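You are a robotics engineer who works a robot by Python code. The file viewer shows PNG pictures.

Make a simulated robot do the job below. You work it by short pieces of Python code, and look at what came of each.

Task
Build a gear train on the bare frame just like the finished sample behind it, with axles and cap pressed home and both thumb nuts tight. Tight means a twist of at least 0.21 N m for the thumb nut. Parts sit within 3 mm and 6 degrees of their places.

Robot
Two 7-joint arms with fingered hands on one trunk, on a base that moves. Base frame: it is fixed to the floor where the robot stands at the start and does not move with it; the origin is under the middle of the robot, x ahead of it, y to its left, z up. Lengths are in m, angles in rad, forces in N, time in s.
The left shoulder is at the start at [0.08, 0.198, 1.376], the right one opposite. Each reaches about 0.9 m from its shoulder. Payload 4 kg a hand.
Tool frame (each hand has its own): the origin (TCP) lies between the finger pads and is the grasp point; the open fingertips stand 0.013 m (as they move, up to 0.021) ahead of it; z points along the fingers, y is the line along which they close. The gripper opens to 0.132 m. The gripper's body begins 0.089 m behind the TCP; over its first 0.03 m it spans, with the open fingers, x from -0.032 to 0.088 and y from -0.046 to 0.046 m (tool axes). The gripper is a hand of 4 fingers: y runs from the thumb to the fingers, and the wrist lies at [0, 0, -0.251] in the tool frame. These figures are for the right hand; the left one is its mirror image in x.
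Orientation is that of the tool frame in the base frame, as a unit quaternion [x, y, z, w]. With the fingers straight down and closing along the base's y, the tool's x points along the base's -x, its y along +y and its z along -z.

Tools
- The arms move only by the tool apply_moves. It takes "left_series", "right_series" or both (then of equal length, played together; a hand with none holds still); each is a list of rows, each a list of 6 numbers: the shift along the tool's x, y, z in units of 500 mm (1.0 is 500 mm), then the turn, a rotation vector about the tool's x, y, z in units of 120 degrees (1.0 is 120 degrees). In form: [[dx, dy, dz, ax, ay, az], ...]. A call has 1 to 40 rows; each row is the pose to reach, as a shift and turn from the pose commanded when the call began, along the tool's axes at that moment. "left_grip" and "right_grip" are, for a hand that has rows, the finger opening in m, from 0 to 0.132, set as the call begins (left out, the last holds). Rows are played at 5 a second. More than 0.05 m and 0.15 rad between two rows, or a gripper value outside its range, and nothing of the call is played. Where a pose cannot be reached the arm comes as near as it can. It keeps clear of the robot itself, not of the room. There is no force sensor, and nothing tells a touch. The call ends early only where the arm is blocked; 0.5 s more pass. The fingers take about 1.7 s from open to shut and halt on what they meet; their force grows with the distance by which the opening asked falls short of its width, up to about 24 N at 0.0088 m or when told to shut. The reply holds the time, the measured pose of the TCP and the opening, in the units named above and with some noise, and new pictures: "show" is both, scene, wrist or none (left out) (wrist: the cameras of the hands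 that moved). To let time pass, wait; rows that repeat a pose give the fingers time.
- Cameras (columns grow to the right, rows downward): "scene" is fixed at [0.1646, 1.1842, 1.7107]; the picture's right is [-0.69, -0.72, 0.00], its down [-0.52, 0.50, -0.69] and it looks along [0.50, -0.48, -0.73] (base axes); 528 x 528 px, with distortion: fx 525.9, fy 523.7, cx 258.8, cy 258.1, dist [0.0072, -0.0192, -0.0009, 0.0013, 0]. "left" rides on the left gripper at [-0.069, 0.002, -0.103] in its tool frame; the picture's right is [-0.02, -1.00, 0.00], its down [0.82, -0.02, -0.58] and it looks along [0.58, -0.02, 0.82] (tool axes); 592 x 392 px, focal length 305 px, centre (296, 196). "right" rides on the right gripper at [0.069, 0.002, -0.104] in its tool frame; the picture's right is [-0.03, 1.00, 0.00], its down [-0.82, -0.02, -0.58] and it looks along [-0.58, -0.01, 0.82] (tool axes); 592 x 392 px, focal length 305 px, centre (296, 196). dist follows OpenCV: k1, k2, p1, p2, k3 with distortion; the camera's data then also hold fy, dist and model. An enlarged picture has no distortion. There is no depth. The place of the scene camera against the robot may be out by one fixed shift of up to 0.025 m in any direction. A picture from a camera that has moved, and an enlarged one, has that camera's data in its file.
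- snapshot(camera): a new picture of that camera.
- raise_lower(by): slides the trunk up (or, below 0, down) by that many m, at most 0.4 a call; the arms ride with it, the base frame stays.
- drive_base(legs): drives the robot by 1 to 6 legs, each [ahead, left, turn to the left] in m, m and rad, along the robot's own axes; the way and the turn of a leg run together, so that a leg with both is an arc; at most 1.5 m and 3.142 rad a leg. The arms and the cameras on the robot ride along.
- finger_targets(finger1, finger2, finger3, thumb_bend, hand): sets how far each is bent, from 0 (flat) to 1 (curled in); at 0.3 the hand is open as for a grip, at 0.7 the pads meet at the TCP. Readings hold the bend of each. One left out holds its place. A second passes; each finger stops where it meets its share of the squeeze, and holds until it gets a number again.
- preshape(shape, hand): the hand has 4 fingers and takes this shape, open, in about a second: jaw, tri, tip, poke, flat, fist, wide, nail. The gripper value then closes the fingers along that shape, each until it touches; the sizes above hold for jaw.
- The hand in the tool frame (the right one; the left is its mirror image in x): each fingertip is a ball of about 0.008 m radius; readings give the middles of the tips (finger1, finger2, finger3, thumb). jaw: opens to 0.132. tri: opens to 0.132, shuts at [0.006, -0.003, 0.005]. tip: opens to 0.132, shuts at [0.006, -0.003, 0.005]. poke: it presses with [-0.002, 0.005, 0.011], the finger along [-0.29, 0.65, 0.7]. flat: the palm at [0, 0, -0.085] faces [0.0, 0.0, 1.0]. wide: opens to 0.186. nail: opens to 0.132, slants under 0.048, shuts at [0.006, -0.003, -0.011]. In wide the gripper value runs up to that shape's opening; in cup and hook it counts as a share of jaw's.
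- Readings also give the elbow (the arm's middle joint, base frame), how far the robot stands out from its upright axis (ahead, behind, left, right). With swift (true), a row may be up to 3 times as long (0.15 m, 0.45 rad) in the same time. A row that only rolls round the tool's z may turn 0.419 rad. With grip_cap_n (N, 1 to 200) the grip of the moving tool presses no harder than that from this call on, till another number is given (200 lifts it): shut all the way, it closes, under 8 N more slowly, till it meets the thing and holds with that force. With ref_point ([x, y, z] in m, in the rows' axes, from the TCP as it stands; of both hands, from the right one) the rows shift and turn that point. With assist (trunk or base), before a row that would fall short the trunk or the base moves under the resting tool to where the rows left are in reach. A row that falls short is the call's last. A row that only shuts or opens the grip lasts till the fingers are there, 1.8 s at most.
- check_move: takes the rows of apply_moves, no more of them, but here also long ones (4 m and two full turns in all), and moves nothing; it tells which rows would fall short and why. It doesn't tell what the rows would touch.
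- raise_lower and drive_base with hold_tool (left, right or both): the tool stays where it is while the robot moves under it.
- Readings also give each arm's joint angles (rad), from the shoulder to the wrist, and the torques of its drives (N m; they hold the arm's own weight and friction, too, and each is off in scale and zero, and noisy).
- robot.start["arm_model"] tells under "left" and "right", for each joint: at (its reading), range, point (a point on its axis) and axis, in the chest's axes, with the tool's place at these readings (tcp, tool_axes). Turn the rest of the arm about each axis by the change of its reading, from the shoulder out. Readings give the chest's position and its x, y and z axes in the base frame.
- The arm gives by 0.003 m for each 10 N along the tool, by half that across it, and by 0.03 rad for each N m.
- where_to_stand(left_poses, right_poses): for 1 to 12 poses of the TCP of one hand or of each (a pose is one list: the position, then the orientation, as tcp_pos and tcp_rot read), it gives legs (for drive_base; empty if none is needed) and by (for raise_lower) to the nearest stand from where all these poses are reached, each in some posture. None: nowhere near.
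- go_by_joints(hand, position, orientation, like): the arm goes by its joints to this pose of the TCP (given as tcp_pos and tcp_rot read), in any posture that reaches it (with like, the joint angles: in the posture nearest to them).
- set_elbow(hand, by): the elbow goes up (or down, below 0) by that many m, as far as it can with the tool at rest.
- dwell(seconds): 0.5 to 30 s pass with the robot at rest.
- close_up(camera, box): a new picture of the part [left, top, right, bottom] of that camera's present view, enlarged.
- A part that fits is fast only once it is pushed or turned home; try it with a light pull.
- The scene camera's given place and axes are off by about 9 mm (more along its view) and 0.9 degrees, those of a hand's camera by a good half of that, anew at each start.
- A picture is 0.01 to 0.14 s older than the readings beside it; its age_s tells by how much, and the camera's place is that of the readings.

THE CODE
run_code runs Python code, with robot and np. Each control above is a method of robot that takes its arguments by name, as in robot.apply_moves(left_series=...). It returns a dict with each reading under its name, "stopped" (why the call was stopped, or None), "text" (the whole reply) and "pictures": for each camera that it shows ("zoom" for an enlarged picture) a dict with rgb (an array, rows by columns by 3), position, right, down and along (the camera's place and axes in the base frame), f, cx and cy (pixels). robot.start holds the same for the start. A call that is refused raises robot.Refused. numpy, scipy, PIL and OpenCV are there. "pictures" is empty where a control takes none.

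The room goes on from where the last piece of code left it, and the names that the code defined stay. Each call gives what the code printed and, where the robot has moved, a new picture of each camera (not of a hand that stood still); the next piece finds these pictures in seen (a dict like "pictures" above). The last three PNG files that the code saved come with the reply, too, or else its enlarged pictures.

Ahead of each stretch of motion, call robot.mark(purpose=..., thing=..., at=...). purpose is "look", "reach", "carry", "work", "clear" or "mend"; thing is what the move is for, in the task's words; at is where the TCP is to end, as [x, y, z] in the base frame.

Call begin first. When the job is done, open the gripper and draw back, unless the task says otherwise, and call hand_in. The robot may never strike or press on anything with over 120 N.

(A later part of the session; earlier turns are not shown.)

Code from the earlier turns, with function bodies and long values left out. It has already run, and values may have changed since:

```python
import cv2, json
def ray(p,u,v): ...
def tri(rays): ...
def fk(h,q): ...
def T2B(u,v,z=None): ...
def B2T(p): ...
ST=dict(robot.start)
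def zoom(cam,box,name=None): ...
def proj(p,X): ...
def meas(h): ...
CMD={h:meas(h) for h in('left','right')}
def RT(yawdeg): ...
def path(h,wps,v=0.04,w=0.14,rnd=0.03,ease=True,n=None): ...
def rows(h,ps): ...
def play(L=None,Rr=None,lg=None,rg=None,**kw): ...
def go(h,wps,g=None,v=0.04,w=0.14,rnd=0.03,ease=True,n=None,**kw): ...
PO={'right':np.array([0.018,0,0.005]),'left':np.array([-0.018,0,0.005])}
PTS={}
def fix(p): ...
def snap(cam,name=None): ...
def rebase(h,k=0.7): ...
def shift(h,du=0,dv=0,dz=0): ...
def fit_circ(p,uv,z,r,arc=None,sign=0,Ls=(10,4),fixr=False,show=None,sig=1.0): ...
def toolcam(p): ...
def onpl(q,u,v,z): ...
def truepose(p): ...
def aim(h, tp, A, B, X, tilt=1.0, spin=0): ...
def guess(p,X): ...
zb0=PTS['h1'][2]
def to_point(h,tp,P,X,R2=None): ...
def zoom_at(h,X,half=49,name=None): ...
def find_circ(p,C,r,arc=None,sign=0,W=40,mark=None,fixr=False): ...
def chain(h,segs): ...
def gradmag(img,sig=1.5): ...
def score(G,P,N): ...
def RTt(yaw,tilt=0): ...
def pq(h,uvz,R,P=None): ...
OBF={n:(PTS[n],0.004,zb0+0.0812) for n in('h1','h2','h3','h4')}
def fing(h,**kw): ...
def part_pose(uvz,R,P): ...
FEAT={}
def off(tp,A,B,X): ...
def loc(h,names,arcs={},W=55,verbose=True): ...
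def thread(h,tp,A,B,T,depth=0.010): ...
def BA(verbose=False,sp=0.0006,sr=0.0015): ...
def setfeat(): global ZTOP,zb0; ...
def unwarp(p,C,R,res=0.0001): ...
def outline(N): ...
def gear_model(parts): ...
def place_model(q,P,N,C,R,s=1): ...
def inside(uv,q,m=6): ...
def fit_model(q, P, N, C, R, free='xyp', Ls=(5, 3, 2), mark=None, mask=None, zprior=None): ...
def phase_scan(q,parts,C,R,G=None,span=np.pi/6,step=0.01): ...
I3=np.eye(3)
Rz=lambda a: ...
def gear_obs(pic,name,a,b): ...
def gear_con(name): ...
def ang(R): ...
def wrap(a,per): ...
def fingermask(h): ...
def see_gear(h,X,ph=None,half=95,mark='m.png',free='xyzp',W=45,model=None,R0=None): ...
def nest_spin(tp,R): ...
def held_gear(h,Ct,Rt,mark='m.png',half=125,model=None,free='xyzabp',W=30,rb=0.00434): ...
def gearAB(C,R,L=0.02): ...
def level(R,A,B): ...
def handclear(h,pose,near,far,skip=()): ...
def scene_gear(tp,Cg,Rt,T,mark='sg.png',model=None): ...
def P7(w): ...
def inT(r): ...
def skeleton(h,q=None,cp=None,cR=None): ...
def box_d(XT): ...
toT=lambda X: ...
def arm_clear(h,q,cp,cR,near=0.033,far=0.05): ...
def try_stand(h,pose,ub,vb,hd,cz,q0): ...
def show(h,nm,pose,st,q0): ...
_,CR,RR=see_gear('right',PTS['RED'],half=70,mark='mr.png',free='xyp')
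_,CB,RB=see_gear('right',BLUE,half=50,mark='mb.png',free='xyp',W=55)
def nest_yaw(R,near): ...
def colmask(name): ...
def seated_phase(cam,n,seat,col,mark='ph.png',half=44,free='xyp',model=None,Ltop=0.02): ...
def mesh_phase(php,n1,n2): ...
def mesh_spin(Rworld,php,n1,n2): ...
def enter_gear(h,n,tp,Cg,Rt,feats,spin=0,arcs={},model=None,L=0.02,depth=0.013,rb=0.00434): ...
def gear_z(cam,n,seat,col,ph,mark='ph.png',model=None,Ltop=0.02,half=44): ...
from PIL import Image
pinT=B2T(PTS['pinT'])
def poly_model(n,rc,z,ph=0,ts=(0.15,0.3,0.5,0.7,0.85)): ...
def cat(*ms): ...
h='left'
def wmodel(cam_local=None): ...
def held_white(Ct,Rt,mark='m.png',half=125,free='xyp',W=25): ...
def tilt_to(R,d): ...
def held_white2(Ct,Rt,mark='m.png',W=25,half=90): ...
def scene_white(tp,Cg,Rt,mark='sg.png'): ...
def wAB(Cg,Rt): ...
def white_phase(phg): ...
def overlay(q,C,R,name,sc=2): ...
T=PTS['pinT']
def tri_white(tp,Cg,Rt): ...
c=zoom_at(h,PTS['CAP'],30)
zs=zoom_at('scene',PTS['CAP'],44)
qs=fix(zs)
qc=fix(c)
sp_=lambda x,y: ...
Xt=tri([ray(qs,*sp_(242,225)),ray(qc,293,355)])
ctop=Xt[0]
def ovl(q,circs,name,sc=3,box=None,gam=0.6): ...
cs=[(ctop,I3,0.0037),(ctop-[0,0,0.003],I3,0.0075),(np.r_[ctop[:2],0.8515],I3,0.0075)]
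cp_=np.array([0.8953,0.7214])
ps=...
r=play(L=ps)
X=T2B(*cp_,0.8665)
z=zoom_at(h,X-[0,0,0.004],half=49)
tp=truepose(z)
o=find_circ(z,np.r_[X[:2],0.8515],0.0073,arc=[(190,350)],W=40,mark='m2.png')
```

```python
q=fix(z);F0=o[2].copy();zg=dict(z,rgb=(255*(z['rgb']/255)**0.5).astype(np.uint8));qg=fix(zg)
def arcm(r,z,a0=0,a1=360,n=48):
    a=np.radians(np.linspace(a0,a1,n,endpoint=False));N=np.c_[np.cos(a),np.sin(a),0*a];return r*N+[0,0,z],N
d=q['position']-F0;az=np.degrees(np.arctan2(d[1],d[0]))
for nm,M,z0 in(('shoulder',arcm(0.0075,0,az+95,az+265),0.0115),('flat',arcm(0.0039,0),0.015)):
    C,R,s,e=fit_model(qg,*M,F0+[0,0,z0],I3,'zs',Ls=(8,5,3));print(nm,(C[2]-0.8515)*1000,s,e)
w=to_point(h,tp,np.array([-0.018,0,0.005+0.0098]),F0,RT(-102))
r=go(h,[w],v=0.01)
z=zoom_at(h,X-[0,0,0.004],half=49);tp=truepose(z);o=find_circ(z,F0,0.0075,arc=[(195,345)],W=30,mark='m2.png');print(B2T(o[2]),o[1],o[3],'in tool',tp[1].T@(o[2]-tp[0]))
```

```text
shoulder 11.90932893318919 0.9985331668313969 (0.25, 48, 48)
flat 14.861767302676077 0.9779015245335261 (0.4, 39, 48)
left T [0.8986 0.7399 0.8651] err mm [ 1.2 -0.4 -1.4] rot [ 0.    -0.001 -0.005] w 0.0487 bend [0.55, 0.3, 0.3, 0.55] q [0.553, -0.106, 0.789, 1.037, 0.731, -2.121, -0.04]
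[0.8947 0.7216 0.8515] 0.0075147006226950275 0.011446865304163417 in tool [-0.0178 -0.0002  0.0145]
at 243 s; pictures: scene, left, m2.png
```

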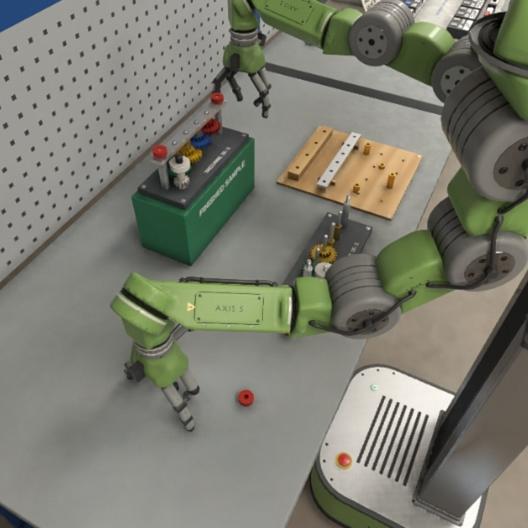

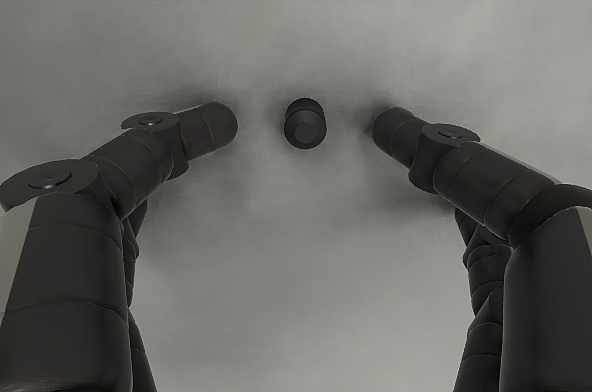

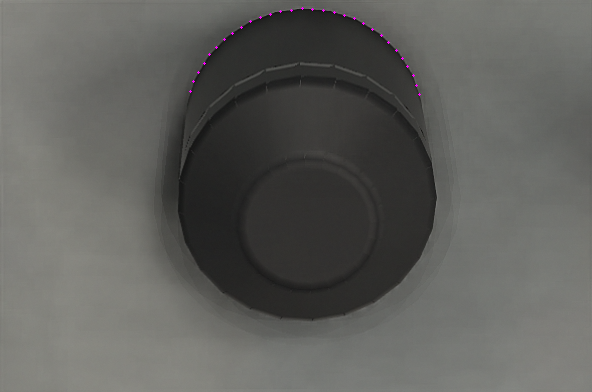

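```python
fing(h,finger1=0.645,thumb_bend=0.667)
fing(h,finger1=0.70)
CAPM=cat(arcm(0.0075,-0.003,n=48),arcm(0.0038,0,n=40),arcm(0.0075,-0.015,n=48))
def held_cap(Ct,Rt,mark='m.png',W=30):
    q0=toolcam(snap(h));c=proj(q0,Ct+[0,0,0.006])[0];z=zoom(h,[c[0]-49,c[1]-49*392/592,c[0]+49,c[1]+49*392/592]);z['rgb']=(255*(z['rgb']/255)**0.5).astype(np.uint8);q=toolcam(z);G=gradmag(z['rgb'],1.2)
    l=Rt.T@(q['position']-Ct);az=np.degrees(np.arctan2(l[1],l[0]))
    P,N=cat(arcm(0.0075,-0.003,az+125,az+235,24),arcm(0.0038,0,n=40),arcm(0.0075,-0.015,az-60,az+60,24),arcm(0.0075,-0.003,az-50,az+50,16))
    uv,n=place_model(q,P,N,Ct,Rt)
    _,du,dv=max((score(G,uv+[a,b],n),a,b) for a in range(-W,W+1) for b in range(-W,W+1));C=onpl(q,*(proj(q,Ct)[0]+[du,dv]),Ct[2])
    C,R,s,e=fit_model(q,P,N,C,Rt,'xyzab',Ls=(8,5,3,2),mark=mark);print('held at',C.round(4),'tilt',np.degrees(-R[:2,2]).round(1),e);return C,R
Cg=tp[1].T@(o[2]+[0,0,0.015]-tp[0]);Rt=tp[1].T
robot.mark(purpose='carry',thing='cap',at=pq(h,np.r_[pinT[:2],0.945],RT(-102))[0].tolist())
r=go(h,[shift(h,0,0,0.016)],v=0.008,ease=False);print(ST['left_fingertips'])
Cg,Rt=held_cap(Cg,Rt)
```

```text
left tips [[-0.0182, 0.0193, 0.0054], [0.0184, 0.0744, 0.0057], [0.0186, -0.0738, 0.0048], [-0.0182, -0.0146, 0.0045]] [0.63, 0.3, 0.3, 0.65] 244.3
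left tips [[-0.0177, 0.0135, 0.0072], [0.0184, 0.0744, 0.0057], [0.0186, -0.0738, 0.0048], [-0.0181, -0.0147, 0.0055]] [0.66, 0.3, 0.3, 0.67] 245.6
left T [0.8978 0.7383 0.8817] err mm [ 0.4 -2.  -0.8] rot [-0.001 -0.003 -0.005] w 0.0126 bend [0.67, 0.3, 0.3, 0.66] q [0.553, -0.127, 0.84, 1.045, 0.766, -2.18, -0.005]
[[-0.0176, 0.0109, 0.007], [0.0184, 0.0744, 0.0057], [0.0186, -0.0738, 0.0048], [-0.0181, -0.0151, 0.0051]]
held at [-0.018  -0.0018 -0.0002] tilt [ 0.4 -1.6] (0.3, 85, 104)
at 247 s; pictures: scene, left, m.png
```

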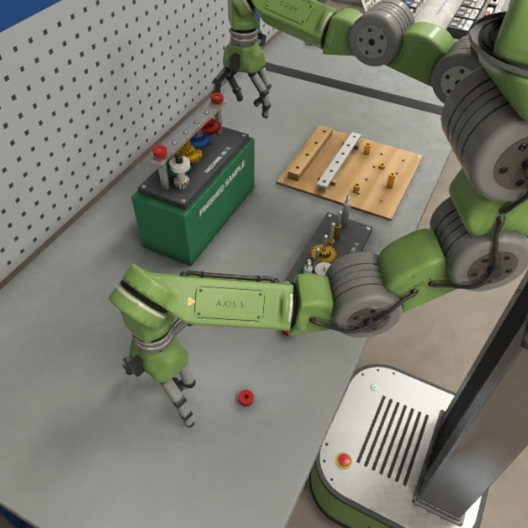

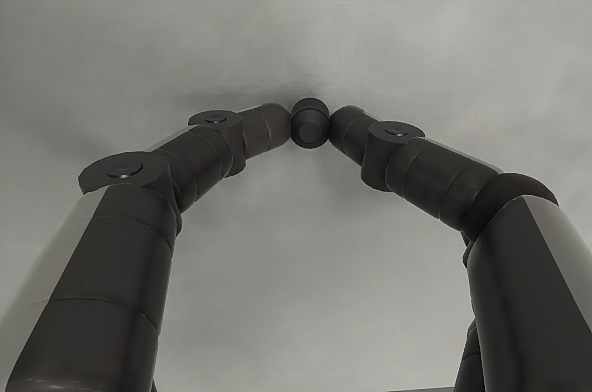

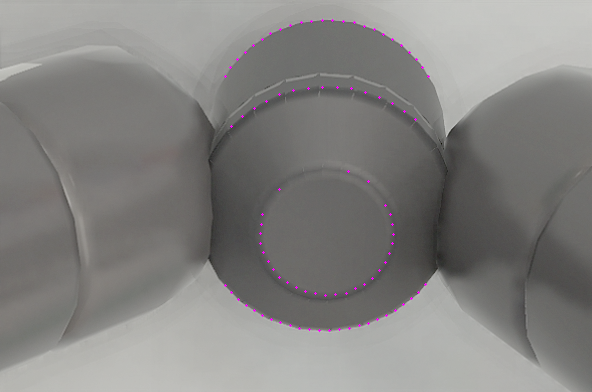

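```python
A,B=Cg,Cg-0.015*Rt[:,2];R1=level(RT(-102),A,B)
ps=path(h,[part_pose([0.90,0.66,0.92],R1,B),part_pose([0.89,0.51,0.975],R1,B),part_pose([0.80,0.405,0.975],R1,B),part_pose([pinT[0],pinT[1],0.975],R1,B),part_pose([pinT[0],pinT[1],0.9455],R1,B)],v=0.032,rnd=0.03)
print(len(ps),robot.check_move(left_series=rows(h,ps))['text'][:200]);print(min(handclear(h,p,0.014,0.072,skip=('pin',)) for p in ps))
r=play(L=ps)
if r['stopped']: CMD[h]=meas(h)
Cg,Rt=held_cap(Cg,Rt);A,B=Cg,Cg-0.015*Rt[:,2]
p=snap(h)
for n in('top1','top2','studL','studLt','nut1'):print(n,guess(p,FEAT[n][0]).round())
```

```text
17 every row is in reach
left fingertips at the last pose, as now bent (base frame): [[0.589, 0.625, 0.953], [0.646, 0.668, 0.957], [0.5, 0.65, 0.952], [0.563, 0.622, 0.954]]
(np.float64(9.5), 'studL')
left T [0.7537 0.4167 0.9586] err mm [ 0.1 -0.2 -1.6] rot [-0.001  0.004 -0.004] w 0.0125 bend [0.67, 0.3, 0.3, 0.66] q [-0.424, -1.164, 1.449, 1.553, 0.829, -2.276, 1.037]
held at [-0.018  -0.0016 -0.    ] tilt [ 0.4 -2.3] (0.24, 66, 104)
top1 [212.  57.]
top2 [ 158. -105.]
studL [246. 186.]
studLt [246. 188.]
nut1 [307. 223.]
at 251 s; pictures: scene, left, m.png
```

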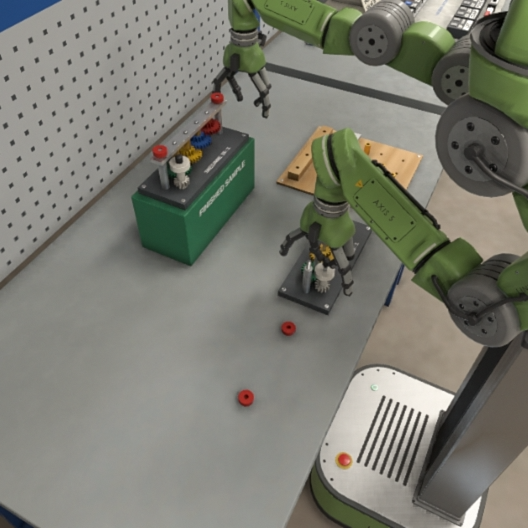

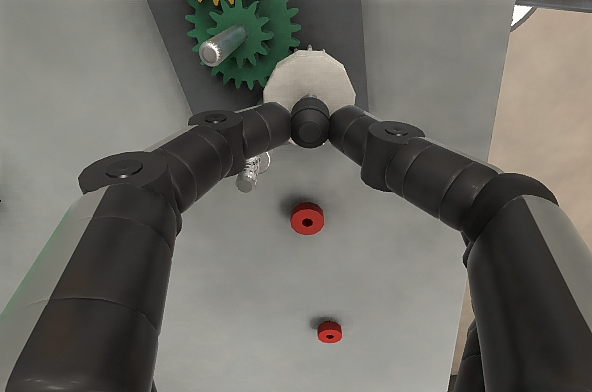

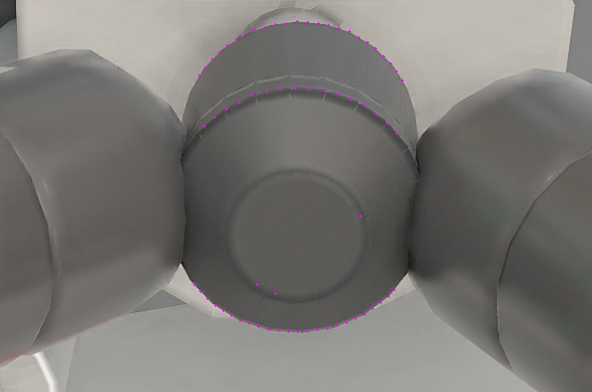

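```python
ARC={'top1':[(100,290)],'studLt':[(20,200)],'studL':[(20,200)]}
tp=loc(h,['top1','studLt','nut1'],arcs=ARC);off(tp,A,B,T)
X=tp[0]+tp[1]@A;R=tp[1]@Rt
zs=zoom_at('scene',X,44);cs=[(X,R,0.0038),(X-0.003*R[:,2],R,0.0075),(X-0.015*R[:,2],R,0.0075),(FEAT['pin'][0],I3,0.004)];ovl(fix(zs),cs,'cap.png',5,300);
```

```text
top1 r 3.99 res 0.013 
studLt r 2.98 res 0.017 
nut1 r 4.38 res 0.008 
(array([-0.3,  1. , -0.5,  0.3, -2.2,  1.1]), array([-0.8,  0.2,  1.3, -0.3, -0.5,  0.2]))
B-X [-0.1 -0.4  5.7] A-X [ 0.1 -0.3 20.7]
at 251 s; pictures: loc.png, cap.png
```

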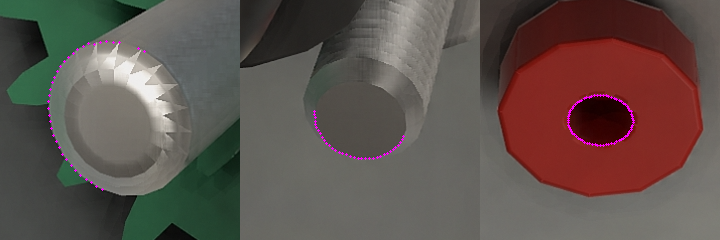

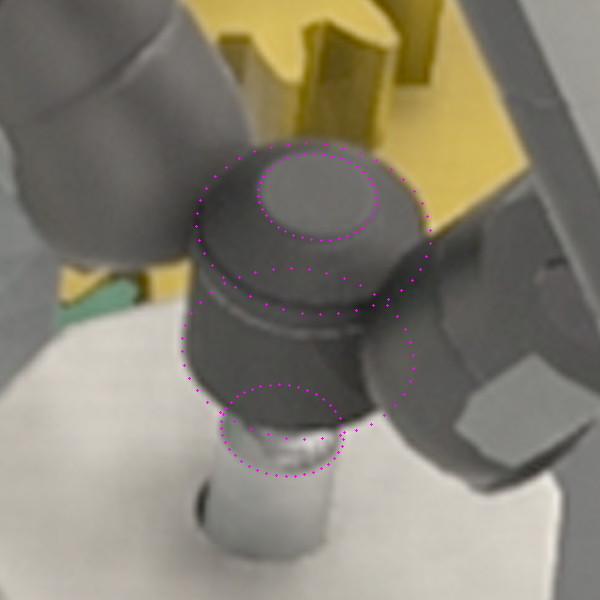

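```python
T2=T+T2B(0,0.0003,0);t0=np.array(ST[h+'_joint torques'])
ps=chain(h,[([aim(h,tp,A,B,T2+[0,0,0.0015],tilt=0.5)],dict(v=0.003,ease=False)),([aim(h,tp,A,B,T2+[0,0,-0.005],tilt=0.5)],dict(v=0.002,ease=False))])
r=play(L=ps);print(np.array(ST[h+'_joint torques'])-t0)
def cap_check():
    global Cg,Rt,tp,A,B
    Cg,Rt=held_cap(Cg,Rt);A,B=Cg,Cg-0.015*Rt[:,2];tp=loc(h,['top1','studLt','nut1'],arcs=ARC,verbose=False);off(tp,A,B,T)
    X=tp[0]+tp[1]@A;R=tp[1]@Rt
    zs=zoom_at('scene',X,44);cs=[(X,R,0.0038),(X-0.003*R[:,2],R,0.0075),(X-0.015*R[:,2],R,0.0075)];ovl(fix(zs),cs,'cap.png',5,300)
cap_check()
```

```text
left T [0.7536 0.4176 0.9486] err mm [-0.1  0.  -1. ] rot [-0.002  0.005 -0.002] w 0.0122 bend [0.67, 0.3, 0.3, 0.66] q [-0.429, -1.147, 1.408, 1.555, 0.796, -2.236, 1.016]
[-0.35  0.3   0.03  0.19 -0.05 -0.04 -0.07]
held at [-0.018  -0.0016 -0.0002] tilt [ 0.3 -2.6] (0.22, 68, 104)
(array([-0.4,  1. , -0.3,  0.2, -2.4,  1.5]), array([-0.8,  0.2,  1.4, -0.3, -0.5,  0.2]))
B-X [-0.1  0.2 -4.7] A-X [ 0.1  0.2 10.3]
at 253 s; pictures: scene, left, m.png, loc.png, cap.png
```

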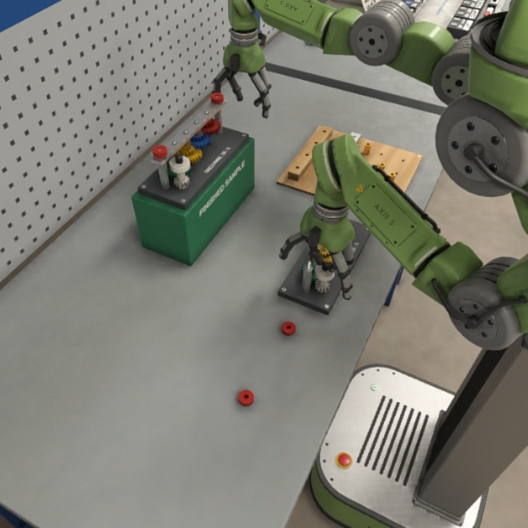

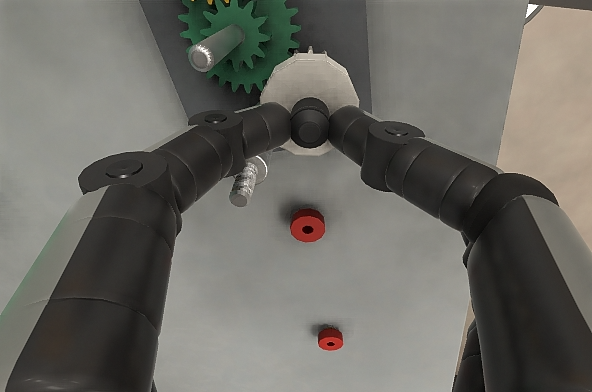

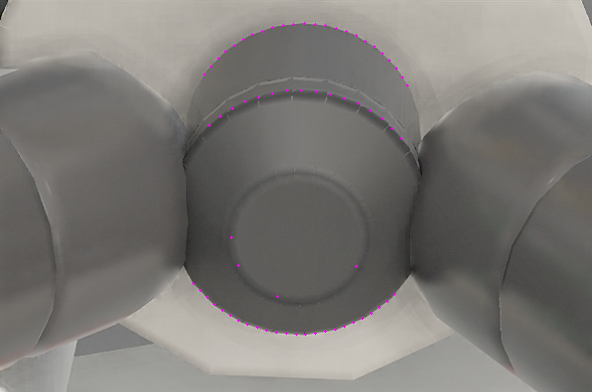

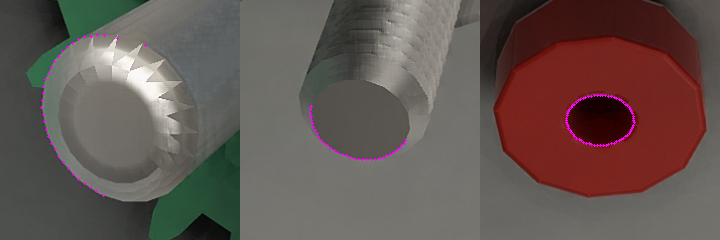

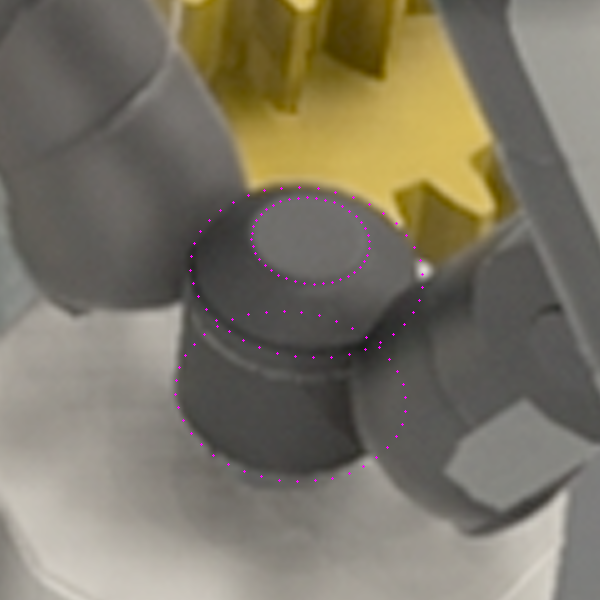

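```python
robot.mark(purpose='work',thing='cap',at=shift(h,0,0,-0.0055)[0].tolist())
t0=np.array(ST[h+'_joint torques'])
r=go(h,[shift(h,0,0,-0.0058)],v=0.0015,ease=False);print(np.array(ST[h+'_joint torques'])-t0,ST['left_fingertips'])
cap_check()
```

```text
left T [0.7532 0.417  0.9426] err mm [-0.4 -0.6 -1.2] rot [-0.     0.003 -0.002] w 0.0111 bend [0.68, 0.3, 0.3, 0.65] q [-0.428, -1.134, 1.391, 1.55, 0.784, -2.215, 1.0]
[-0.26 -0.38 -0.7  -0.38 -0.03 -0.11  0.02] [[-0.0175, 0.0109, 0.0062], [0.0184, 0.0744, 0.0057], [0.0186, -0.0738, 0.0048], [-0.0181, -0.0151, 0.0051]]
held at [-0.0181 -0.0024 -0.0008] tilt [-0.4 -0.3] (0.24, 93, 104)
(array([ 0.9,  0.3,  0.4, -1.9, -2.1,  2.4]), array([-0.7,  0.1,  0.9, -0. , -0.2, -0.3]))
B-X [  0.2   0.  -10.1] A-X [-0.2  0.3  4.9]
at 254 s; pictures: scene, left, m.png, loc.png, cap.png
```

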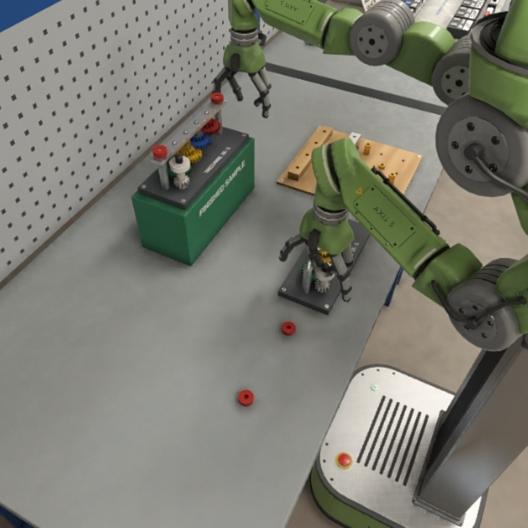

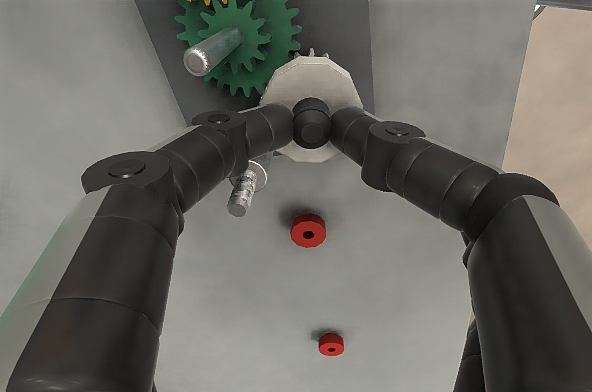

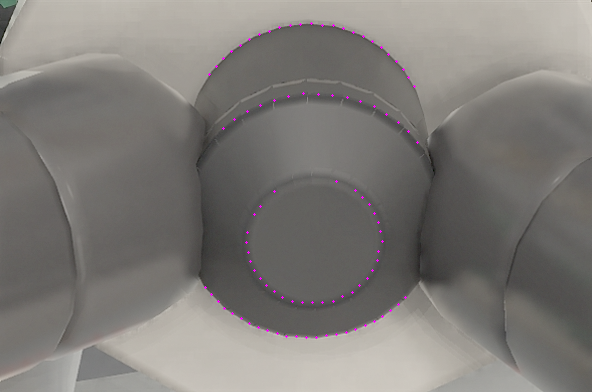

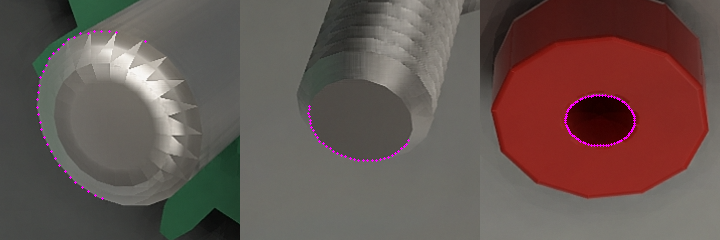

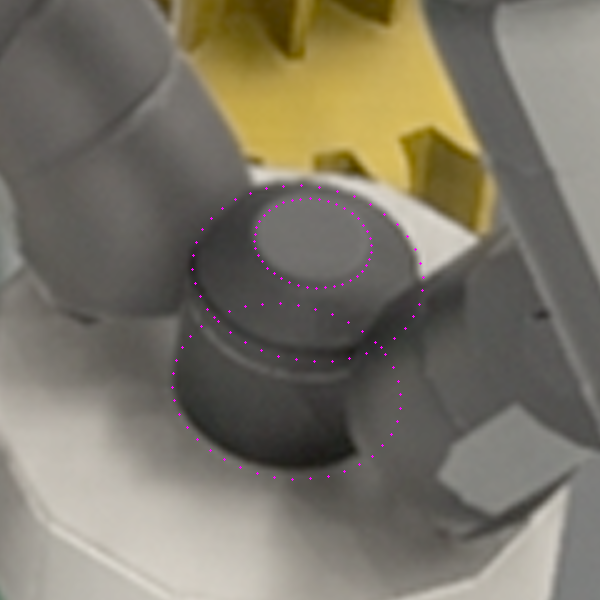

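```python
fing(h,finger1=0.635,thumb_bend=0.635)
def cap_h():
    out=[]
    X=np.r_[T[:2],zb0+0.077];zs=zoom_at('scene',X,44);zs['rgb']=(255*(zs['rgb']/255)**0.5).astype(np.uint8);q=fix(zs);d=q['position']-X;az=np.degrees(np.arctan2(d[1],d[0]))
    M=cat(arcm(0.0075,-0.003,az+130,az+230,24),arcm(0.0038,0,n=40),arcm(0.0075,-0.015,az-70,az+20,24))
    C,R,s,e=fit_model(q,*M,X,I3,'z',Ls=(5,3,2),mark='caps.png');print('scene: cap top over base',round((C[2]-zb0)*1000,2),e)
cap_h()
robot.mark(purpose='work',thing='cap',at=shift(h,0,0,0.004)[0].tolist())
tp=loc(h,['top1','studLt','nut1'],arcs=ARC,verbose=False)
w=to_point(h,tp,np.array([-0.018,0,0.0135]),np.r_[T[:2],zb0+0.077+0.004],RT(-102))
r=go(h,[w],v=0.01,grip_cap_n=200)
fing(h,finger1=0.72,thumb_bend=0.72)
```

```text
left tips [[-0.0185, 0.0187, 0.0049], [0.0184, 0.0744, 0.0057], [0.0186, -0.0738, 0.0048], [-0.0182, -0.019, 0.0042]] [0.63, 0.3, 0.3, 0.63] 255.0
scene: cap top over base 76.82 (0.55, 62, 88)
(array([ 0.8,  0.2,  0.4, -1.8, -2.1,  2.5]), array([-0.7,  0.1,  1. , -0. , -0.2, -0.2]))
left T [0.7515 0.4174 0.9609] err mm [ 0.1 -0.2 -2. ] rot [ 0.004 -0.005 -0.003] w 0.0237 bend [0.63, 0.3, 0.3, 0.63] q [-0.435, -1.171, 1.482, 1.524, 0.841, -2.306, 1.065]
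left tips [[-0.0179, 0.0064, 0.0039], [0.0184, 0.0744, 0.0057], [0.0186, -0.0738, 0.0048], [-0.0182, -0.0067, 0.0042]] [0.71, 0.3, 0.3, 0.71] 257.0
at 257 s; pictures: scene, left, caps.png, loc.png
```

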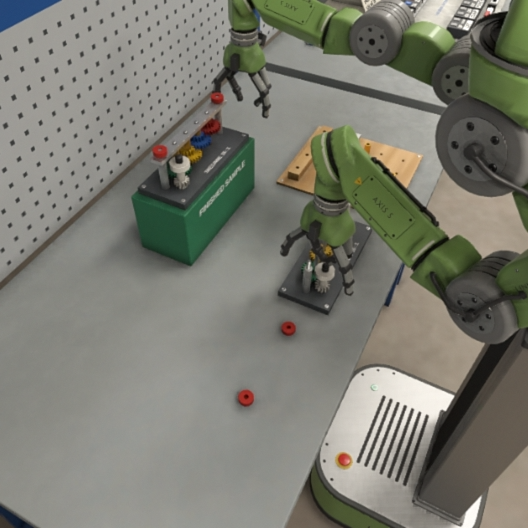

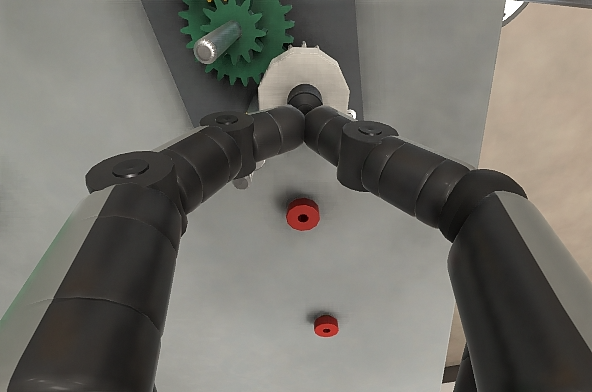

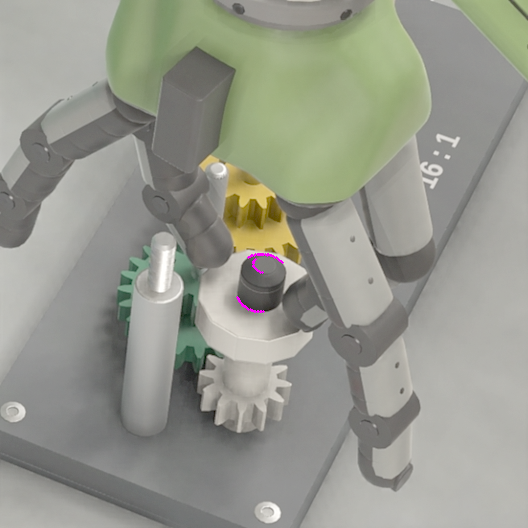

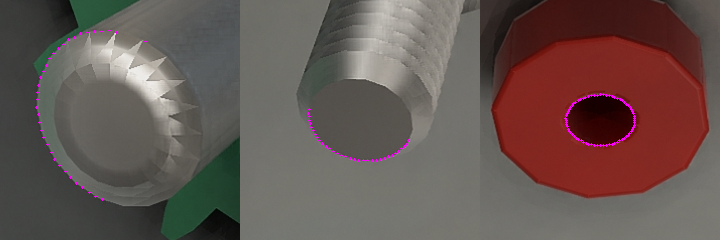

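```python
tp=loc(h,['top1','nut1'],arcs=ARC,verbose=False);Xc=np.r_[T[:2],zb0+0.077];print('cap top in tool',tp[1].T@(Xc-tp[0]))
Pp=np.array([-0.018,0,0.0115])
t0=np.array(ST[h+'_joint torques'])
ps=chain(h,[([to_point(h,tp,Pp,Xc+[0,0,0.001])],dict(v=0.003,ease=False)),([to_point(h,tp,Pp,Xc-[0,0,0.009])],dict(v=0.002,ease=False))])
r=play(L=ps);dt=np.array(ST[h+'_joint torques'])-t0;print(dt,ST['left_fingertips'])
def force(h,dt):
    q=np.array(ST[h+'_joint angles']);cR=np.array(ST['chest axes']).T;P0,R0,_=fk(h,q);J=[]
    for i in range(7):
        d=q.copy();d[i]+=1e-4;P,R,_=fk(h,d);J.append(cR@((P+R@PO[h])-(P0+R0@PO[h]))/1e-4)
    J=np.array(J);F=np.linalg.lstsq(J,dt,rcond=None)[0];return B2T(F).round(1),(J@F-dt).round(2)
print(force(h,dt))
```

```text
(array([-0.4,  1.5, -0.2, -0.9,  0.2,  1.1]), array([-0.1,  0.1,  0.2, -0.2]))
cap top in tool [-0.0182 -0.0004  0.0168]
left T [0.7527 0.4167 0.9545] err mm [ 1.7 -0.7  5.9] rot [-0.01  -0.006 -0.005] w 0.0 bend [0.71, 0.3, 0.3, 0.71] q [-0.421, -1.154, 1.456, 1.515, 0.834, -2.276, 1.037]
[-0.09 -3.29 -5.16 -3.98  0.43  0.28 -0.03] [[-0.0181, 0.0073, 0.0038], [0.0184, 0.0744, 0.0057], [0.0186, -0.0738, 0.0048], [-0.0177, -0.0053, 0.0039]]
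(array([ -0.8,  -1.6, -13. ]), array([-0.36,  0.12,  0.  , -0.07, -0.22, -0.2 ,  0.02]))
at 259 s; pictures: scene, left, loc.png
```

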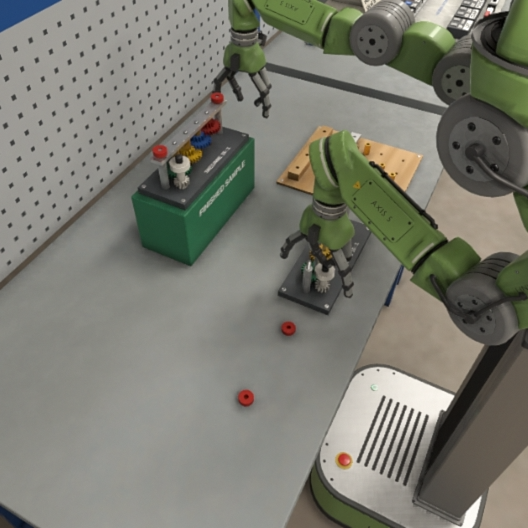

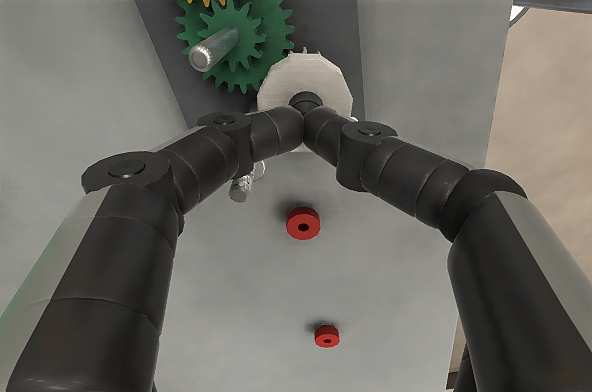

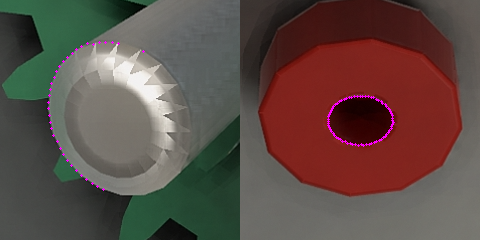

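```python
cap_h()
r=go(h,[shift(h,-0.0007,0,-0.007)],v=0.002,ease=False);dt=np.array(ST[h+'_joint torques'])-t0;print(dt,ST['left_fingertips'],force(h,dt))
cap_h()
```

```text
scene: cap top over base 77.17 (0.53, 48, 88)
left T [0.7526 0.4168 0.9546] err mm [ 2.3 -0.7 13. ] rot [-0.018 -0.013 -0.006] w 0.0 bend [0.7, 0.3, 0.3, 0.71] q [-0.412, -1.148, 1.452, 1.513, 0.838, -2.269, 1.023]
[ -0.48  -5.18 -11.36  -8.88   0.47   0.73  -0.01] [[-0.0181, 0.0073, 0.0038], [0.0184, 0.0744, 0.0057], [0.0186, -0.0738, 0.0048], [-0.0177, -0.0053, 0.0039]] (array([  4.5,  -5.6, -33.6]), array([-0.22, -0.26,  0.34, -0.23, -0.36,  0.22,  0.1 ]))
scene: cap top over base 77.21 (0.45, 56, 88)
at 260 s; pictures: scene, caps.png
```

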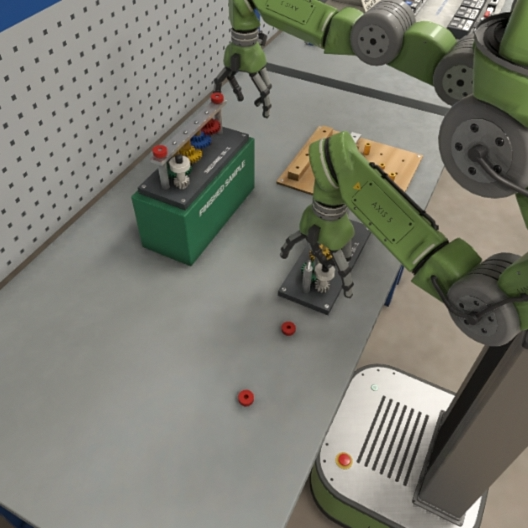

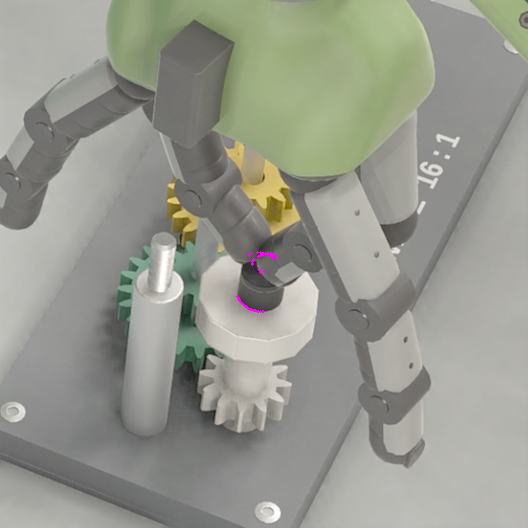

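```python
qR=np.array(ST['right_joint angles']);cb=B2T(CB);print(cb,np.degrees(ang(RB)),nest_yaw(RB,90),nest_yaw(RR,90),B2T(CR))
def gpose(h,uvz,R,dz=0.002): return pq(h,np.array(uvz)-[0,0,dz],R)
res=[]
for (ub_,hd) in ((0.50,35),(0.485,45)):
  for vb_ in (0.016,0.06,0.10):
    for cz in (1.22,1.27,1.32):
      for lean in (15,22):
        pose=gpose('right',cb,RTt(nest_yaw(RB,90),lean))
        q,e,L,cp,cR=try_stand('right',pose,ub_,vb_,hd,cz,qR);S,_=skeleton('right',q,cp,cR)
        print(ub_,hd,vb_,cz,lean,'e',round(e,3),'L',round(L,3),q.round(2),arm_clear('right',q,cp,cR),'elb',B2T(S[3]).round(2))
```

```text
[1.2363 0.2478 0.8712] 3.7269561712107926 89.52695617121078 100.46283954659016 [1.1673 0.044  0.8711]
0.5 35 0.016 1.22 15 e 0.0 L 0.64 [ 0.12  1.17  0.16  0.27  2.82  1.78 -0.06] {'fore': -2, 'wrist': 53, 'hand': 26, 'fing': 10} elb [0.97 0.05 1.15]
0.5 35 0.016 1.22 22 e 0.0 L 0.627 [ 0.16  1.04  0.07  0.64  2.86  1.92 -0.13] {'fore': 21, 'wrist': 58, 'hand': 26, 'fing': 10} elb [0.96 0.04 1.09]
0.5 35 0.016 1.27 15 e 0.028 L 0.645 [ 0.12  1.27 -0.21  0.46  2.86  1.67 -0.03] {'fore': 0, 'wrist': 50, 'hand': 23, 'fing': 8} elb [0.96 0.05 1.17]
0.5 35 0.016 1.27 22 e 0.107 L 0.628 [ 0.15  1.1  -0.21  0.81  2.86  1.83 -0.09] {'fore': 12, 'wrist': 48, 'hand': 18, 'fing': 3} elb [0.95 0.04 1.12]
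0.5 35 0.016 1.32 15 e 0.15 L 0.643 [ 0.1   1.16 -0.21  0.55  2.86  1.59  0.02] {'fore': -4, 'wrist': 36, 'hand': 11, 'fing': -1} elb [0.95 0.05 1.18]
0.5 35 0.016 1.32 22 e 0.249 L 0.63 [ 0.12  1.04 -0.21  0.79  2.86  1.7  -0.02] {'fore': 2, 'wrist': 35, 'hand': 7, 'fing': -4} elb [0.94 0.04 1.15]
0.5 35 0.06 1.22 15 e 0.0 L 0.621 [ 0.18  0.92  0.48  0.27  2.77  1.9  -0.16] {'fore': -9, 'wrist': 53, 'hand': 26, 'fing': 10} elb [0.96 0.07 1.13]
0.5 35 0.06 1.22 22 e 0.0 L 0.61 [ 0.23  0.81  0.49  0.44  2.86  1.94 -0.21] {'fore': 14, 'wrist': 58, 'hand': 26, 'fing': 10} elb [0.95 0.05 1.1 ]
0.5 35 0.06 1.27 15 e 0.0 L 0.631 [ 0.18  0.95  0.34  0.27  2.84  1.75 -0.12] {'fore': -8, 'wrist': 53, 'hand': 26, 'fing': 10} elb [0.96 0.07 1.16]
0.5 35 0.06 1.27 22 e 0.01 L 0.62 [ 0.23  1.04 -0.21  0.91  2.86  1.93 -0.2 ] {'fore': 13, 'wrist': 58, 'hand': 25, 'fing': 9} elb [0.95 0.05 1.1 ]
0.5 35 0.06 1.32 15 e 0.025 L 0.641 [ 0.18  1.13 -0.21  0.6   2.86  1.68 -0.1 ] {'fore': -7, 'wrist': 50, 'hand': 24, 'fing': 8} elb [0.96 0.07 1.17]
0.5 35 0.06 1.32 22 e 0.157 L 0.623 [ 0.2   0.99 -0.21  0.88  2.86  1.8  -0.14] {'fore': 1, 'wrist': 45, 'hand': 15, 'fing': 1} elb [0.94 0.06 1.13]
0.5 35 0.1 1.22 15 e 0.0 L 0.605 [ 0.24  0.78  0.64  0.29  2.73  1.98 -0.25] {'fore': -16, 'wrist': 53, 'hand': 26, 'fing': 10} elb [0.95 0.09 1.11]
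0.5 35 0.1 1.22 22 e 0.0 L 0.596 [ 0.29  0.7   0.7   0.33  2.86  1.96 -0.28] {'fore': 7, 'wrist': 58, 'hand': 26, 'fing': 10} elb [0.94 0.07 1.1 ]
0.5 35 0.1 1.27 15 e 0.0 L 0.615 [ 0.24  0.79  0.53  0.29  2.81  1.83 -0.2 ] {'fore': -16, 'wrist': 53, 'hand': 26, 'fing': 10} elb [0.95 0.09 1.15]
0.5 35 0.1 1.27 22 e 0.0 L 0.607 [ 0.29  0.75  0.32  0.66  2.86  1.96 -0.28] {'fore': 7, 'wrist': 58, 'hand': 26, 'fing': 10} elb [0.94 0.07 1.1 ]
0.5 35 0.1 1.32 15 e 0.0 L 0.629 [ 0.24  0.85  0.29  0.37  2.86  1.71 -0.17] {'fore': -12, 'wrist': 53, 'hand': 26, 'fing': 10} elb [0.95 0.09 1.17]
0.5 35 0.1 1.32 22 e 0.087 L 0.616 [ 0.28  0.94 -0.21  0.95  2.86  1.88 -0.24] {'fore': 0, 'wrist': 52, 'hand': 21, 'fing': 6} elb [0.94 0.07 1.12]
0.485 45 0.016 1.22 15 e 0.0 L 0.623 [ 0.34  0.94  0.45  0.27  2.77  1.88 -0.14] {'fore': -7, 'wrist': 53, 'hand': 26, 'fing': 10} elb [0.96 0.07 1.13]
0.485 45 0.016 1.22 22 e 0.0 L 0.611 [ 0.38  0.83  0.46  0.45  2.86  1.93 -0.18] {'fore': 16, 'wrist': 58, 'hand': 26, 'fing': 10} elb [0.95 0.05 1.1 ]
0.485 45 0.016 1.27 15 e 0.0 L 0.632 [ 0.34  0.97  0.31  0.27  2.84  1.73 -0.09] {'fore': -5, 'wrist': 53, 'hand': 26, 'fing': 10} elb [0.96 0.07 1.16]
0.485 45 0.016 1.27 22 e 0.019 L 0.621 [ 0.38  1.04 -0.21  0.9   2.86  1.92 -0.18] {'fore': 14, 'wrist': 57, 'hand': 25, 'fing': 9} elb [0.95 0.05 1.1 ]
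0.485 45 0.016 1.32 15 e 0.038 L 0.641 [ 0.33  1.13 -0.21  0.59  2.86  1.67 -0.07] {'fore': -5, 'wrist': 49, 'hand': 22, 'fing': 7} elb [0.96 0.07 1.18]
0.485 45 0.016 1.32 22 e 0.166 L 0.624 [ 0.36  0.99 -0.21  0.87  2.86  1.79 -0.11] {'fore': 2, 'wrist': 44, 'hand': 15, 'fing': 1} elb [0.94 0.05 1.14]
0.485 45 0.06 1.22 15 e 0.0 L 0.605 [ 0.4   0.78  0.64  0.29  2.73  1.97 -0.24] {'fore': -15, 'wrist': 53, 'hand': 26, 'fing': 10} elb [0.95 0.08 1.11]
0.485 45 0.06 1.22 22 e 0.0 L 0.596 [ 0.45  0.69  0.71  0.33  2.86  1.95 -0.26] {'fore': 8, 'wrist': 58, 'hand': 26, 'fing': 10} elb [0.95 0.07 1.1 ]
0.485 45 0.06 1.27 15 e 0.0 L 0.615 [ 0.4   0.79  0.53  0.29  2.81  1.83 -0.19] {'fore': -14, 'wrist': 53, 'hand': 26, 'fing': 10} elb [0.95 0.08 1.15]
0.485 45 0.06 1.27 22 e 0.0 L 0.607 [ 0.45  0.75  0.32  0.67  2.86  1.95 -0.26] {'fore': 8, 'wrist': 58, 'hand': 26, 'fing': 10} elb [0.95 0.07 1.1 ]
0.485 45 0.06 1.32 15 e 0.0 L 0.629 [ 0.41  0.85  0.29  0.37  2.86  1.71 -0.16] {'fore': -11, 'wrist': 53, 'hand': 26, 'fing': 10} elb [0.95 0.09 1.17]
0.485 45 0.06 1.32 22 e 0.086 L 0.616 [ 0.44  0.94 -0.21  0.95  2.86  1.88 -0.23] {'fore': 2, 'wrist': 52, 'hand': 21, 'fing': 6} elb [0.94 0.07 1.12]
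0.485 45 0.1 1.22 15 e 0.0 L 0.592 [ 0.47  0.68  0.76  0.3   2.71  2.04 -0.32] {'fore': -21, 'wrist': 53, 'hand': 26, 'fing': 10} elb [0.94 0.1  1.1 ]
0.485 45 0.1 1.22 22 e 0.0 L 0.584 [ 0.52  0.61  0.81  0.33  2.84  2.01 -0.35] {'fore': 1, 'wrist': 58, 'hand': 26, 'fing': 10} elb [0.94 0.09 1.09]
0.485 45 0.1 1.27 15 e 0.0 L 0.602 [ 0.47  0.67  0.66  0.31  2.78  1.9  -0.28] {'fore': -22, 'wrist': 53, 'hand': 26, 'fing': 10} elb [0.94 0.1  1.13]
0.485 45 0.1 1.27 22 e 0.0 L 0.595 [ 0.52  0.62  0.55  0.55  2.86  1.97 -0.34] {'fore': 1, 'wrist': 58, 'hand': 26, 'fing': 10} elb [0.94 0.09 1.1 ]
0.485 45 0.1 1.32 15 e 0.0 L 0.616 [ 0.47  0.71  0.52  0.3   2.85  1.74 -0.23] {'fore': -17, 'wrist': 53, 'hand': 26, 'fing': 10} elb [0.95 0.1  1.17]
0.485 45 0.1 1.32 22 e 0.024 L 0.609 [ 0.51  0.9  -0.21  1.02  2.86  1.95 -0.33] {'fore': -1, 'wrist': 57, 'hand': 25, 'fing': 9} elb [0.94 0.09 1.11]
at 260 s; pictures: none, as the robot has not moved
```

```python
for (ub_,hd) in ((0.49,35),(0.48,20)):
  for vb_ in (0.32,0.40,0.46):
    for cz in (1.33,1.38,1.42):
      for yw,lean in ((90,0),(60,0),(120,0)):
        pose=gpose('right',cb,RTt(nest_yaw(RB,yw),lean))
        q,e,L,cp,cR=try_stand('right',pose,ub_,vb_,hd,cz,qR);S,_=skeleton('right',q,cp,cR)
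        if e<0.02:print(ub_,hd,vb_,cz,yw,'e',round(e,3),'L',round(L,3),q.round(2),arm_clear('right',q,cp,cR),'elb',B2T(S[3]).round(2),'sh',B2T(S[1]).round(2))
```

```text
0.49 35 0.32 1.33 90 e 0.0 L 0.607 [ 0.5   0.62  0.64  0.27  2.55  1.85 -0.47] {'fore': -27, 'wrist': 54, 'hand': 26, 'fing': 10} elb [0.93 0.23 1.17] sh [0.67 0.2  1.33]
0.49 35 0.32 1.33 60 e 0.0 L 0.615 [0.51 0.69 0.52 0.31 2.55 1.85 0.05] {'fore': -26, 'wrist': 55, 'hand': 35, 'fing': 20} elb [0.94 0.23 1.18] sh [0.67 0.2  1.33]
0.49 35 0.32 1.33 120 e 0.0 L 0.598 [ 0.51  0.55  0.75  0.22  2.56  1.84 -0.99] {'fore': -27, 'wrist': 46, 'hand': 17, 'fing': -1} elb [0.93 0.23 1.18] sh [0.67 0.2  1.33]
0.49 35 0.32 1.38 90 e 0.0 L 0.625 [ 0.5   0.71  0.42  0.27  2.63  1.68 -0.39] {'fore': -11, 'wrist': 54, 'hand': 26, 'fing': 10} elb [0.94 0.23 1.21] sh [0.67 0.2  1.38]
0.49 35 0.32 1.38 60 e 0.0 L 0.633 [0.51 0.81 0.28 0.29 2.64 1.66 0.13] {'fore': -8, 'wrist': 55, 'hand': 35, 'fing': 20} elb [0.95 0.23 1.22] sh [0.67 0.2  1.38]
0.49 35 0.32 1.38 120 e 0.0 L 0.617 [ 0.51  0.62  0.54  0.23  2.63  1.68 -0.92] {'fore': -14, 'wrist': 46, 'hand': 17, 'fing': -1} elb [0.93 0.23 1.21] sh [0.67 0.2  1.38]
0.49 35 0.32 1.42 90 e 0.0 L 0.643 [ 0.5   0.9   0.08  0.28  2.7   1.5  -0.32] {'fore': 4, 'wrist': 54, 'hand': 26, 'fing': 10} elb [0.96 0.24 1.25] sh [0.67 0.2  1.42]
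0.49 35 0.32 1.42 120 e 0.0 L 0.634 [ 0.51  0.76  0.28  0.25  2.69  1.53 -0.86] {'fore': -1, 'wrist': 46, 'hand': 17, 'fing': -1} elb [0.95 0.23 1.24] sh [0.67 0.2  1.42]
0.49 35 0.4 1.33 90 e 0.0 L 0.604 [ 0.64  0.59  0.67  0.26  2.55  1.85 -0.61] {'fore': -27, 'wrist': 54, 'hand': 26, 'fing': 10} elb [0.93 0.28 1.17] sh [0.67 0.28 1.33]
0.49 35 0.4 1.33 60 e 0.0 L 0.612 [ 0.65  0.66  0.56  0.3   2.55  1.85 -0.09] {'fore': -27, 'wrist': 55, 'hand': 35, 'fing': 20} elb [0.94 0.27 1.17] sh [0.67 0.28 1.33]
0.49 35 0.4 1.33 120 e 0.0 L 0.595 [ 0.65  0.53  0.78  0.21  2.56  1.84 -1.13] {'fore': -27, 'wrist': 46, 'hand': 17, 'fing': -1} elb [0.92 0.27 1.18] sh [0.67 0.28 1.33]
0.49 35 0.4 1.38 90 e 0.0 L 0.623 [ 0.64  0.68  0.46  0.26  2.63  1.68 -0.53] {'fore': -12, 'wrist': 54, 'hand': 26, 'fing': 10} elb [0.94 0.28 1.21] sh [0.67 0.28 1.38]
0.49 35 0.4 1.38 60 e 0.0 L 0.631 [ 0.65  0.77  0.32  0.29  2.64  1.66 -0.01] {'fore': -9, 'wrist': 55, 'hand': 35, 'fing': 20} elb [0.95 0.27 1.22] sh [0.67 0.28 1.38]
0.49 35 0.4 1.38 120 e 0.0 L 0.614 [ 0.65  0.6   0.58  0.22  2.63  1.69 -1.06] {'fore': -14, 'wrist': 46, 'hand': 17, 'fing': -1} elb [0.93 0.27 1.21] sh [0.67 0.28 1.38]
0.49 35 0.4 1.42 90 e 0.0 L 0.64 [ 0.64  0.85  0.16  0.27  2.7   1.52 -0.47] {'fore': 2, 'wrist': 54, 'hand': 26, 'fing': 10} elb [0.96 0.27 1.25] sh [0.67 0.28 1.42]
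0.49 35 0.4 1.42 60 e 0.007 L 0.647 [ 0.65  1.1  -0.21  0.33  2.73  1.44  0.08] {'fore': 12, 'wrist': 56, 'hand': 35, 'fing': 20} elb [0.97 0.27 1.27] sh [0.67 0.28 1.42]
0.49 35 0.4 1.42 120 e 0.0 L 0.632 [ 0.65  0.72  0.33  0.24  2.69  1.54 -1.  ] {'fore': -1, 'wrist': 46, 'hand': 17, 'fing': -1} elb [0.94 0.27 1.24] sh [0.67 0.28 1.42]
0.49 35 0.46 1.33 90 e 0.0 L 0.609 [ 0.75  0.63  0.63  0.24  2.56  1.83 -0.71] {'fore': -25, 'wrist': 54, 'hand': 26, 'fing': 10} elb [0.94 0.31 1.18] sh [0.67 0.34 1.33]
0.49 35 0.46 1.33 60 e 0.0 L 0.617 [ 0.75  0.71  0.51  0.28  2.56  1.83 -0.18] {'fore': -24, 'wrist': 55, 'hand': 35, 'fing': 20} elb [0.95 0.31 1.18] sh [0.67 0.34 1.33]
0.49 35 0.46 1.33 120 e 0.0 L 0.601 [ 0.76  0.57  0.75  0.19  2.57  1.82 -1.23] {'fore': -25, 'wrist': 46, 'hand': 17, 'fing': -1} elb [0.93 0.31 1.18] sh [0.67 0.34 1.33]
0.49 35 0.46 1.38 90 e 0.0 L 0.627 [ 0.75  0.73  0.4   0.25  2.64  1.66 -0.63] {'fore': -10, 'wrist': 54, 'hand': 26, 'fing': 10} elb [0.95 0.31 1.22] sh [0.67 0.34 1.38]
0.49 35 0.46 1.38 60 e 0.0 L 0.636 [ 0.75  0.84  0.25  0.28  2.65  1.64 -0.1 ] {'fore': -6, 'wrist': 55, 'hand': 35, 'fing': 20} elb [0.96 0.3  1.22] sh [0.67 0.34 1.38]
0.49 35 0.46 1.38 120 e 0.0 L 0.619 [ 0.76  0.65  0.53  0.21  2.64  1.66 -1.16] {'fore': -12, 'wrist': 46, 'hand': 17, 'fing': -1} elb [0.94 0.31 1.22] sh [0.67 0.34 1.38]
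0.49 35 0.46 1.42 90 e 0.0 L 0.644 [ 0.75  0.95  0.01  0.28  2.71  1.48 -0.56] {'fore': 6, 'wrist': 54, 'hand': 26, 'fing': 10} elb [0.96 0.3  1.26] sh [0.67 0.34 1.42]
0.49 35 0.46 1.42 120 e 0.0 L 0.637 [ 0.76  0.8   0.24  0.24  2.7   1.52 -1.1 ] {'fore': 1, 'wrist': 46, 'hand': 17, 'fing': -1} elb [0.95 0.3  1.25] sh [0.67 0.34 1.42]
0.48 20 0.32 1.33 120 e 0.003 L 0.647 [ 0.18  1.24 -0.21  0.33  2.65  1.63 -0.84] {'fore': -9, 'wrist': 45, 'hand': 17, 'fing': -2} elb [0.94 0.22 1.22] sh [0.62 0.16 1.33]
0.48 20 0.4 1.33 90 e 0.01 L 0.647 [ 0.31  1.25 -0.21  0.33  2.65  1.63 -0.44] {'fore': -8, 'wrist': 53, 'hand': 25, 'fing': 9} elb [0.94 0.25 1.22] sh [0.62 0.24 1.33]
0.48 20 0.4 1.33 120 e 0.0 L 0.64 [ 0.31  1.    0.18  0.23  2.62  1.69 -1.  ] {'fore': -15, 'wrist': 46, 'hand': 17, 'fing': -1} elb [0.93 0.25 1.21] sh [0.62 0.24 1.33]
0.48 20 0.46 1.33 90 e 0.014 L 0.647 [ 0.41  1.25 -0.21  0.33  2.65  1.63 -0.54] {'fore': -8, 'wrist': 52, 'hand': 25, 'fing': 9} elb [0.94 0.28 1.22] sh [0.62 0.3  1.33]
0.48 20 0.46 1.33 120 e 0.0 L 0.641 [ 0.41  1.02  0.16  0.23  2.63  1.69 -1.09] {'fore': -14, 'wrist': 46, 'hand': 17, 'fing': -1} elb [0.93 0.28 1.21] sh [0.62 0.3  1.33]
at 260 s; pictures: none, as the robot has not moved
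```

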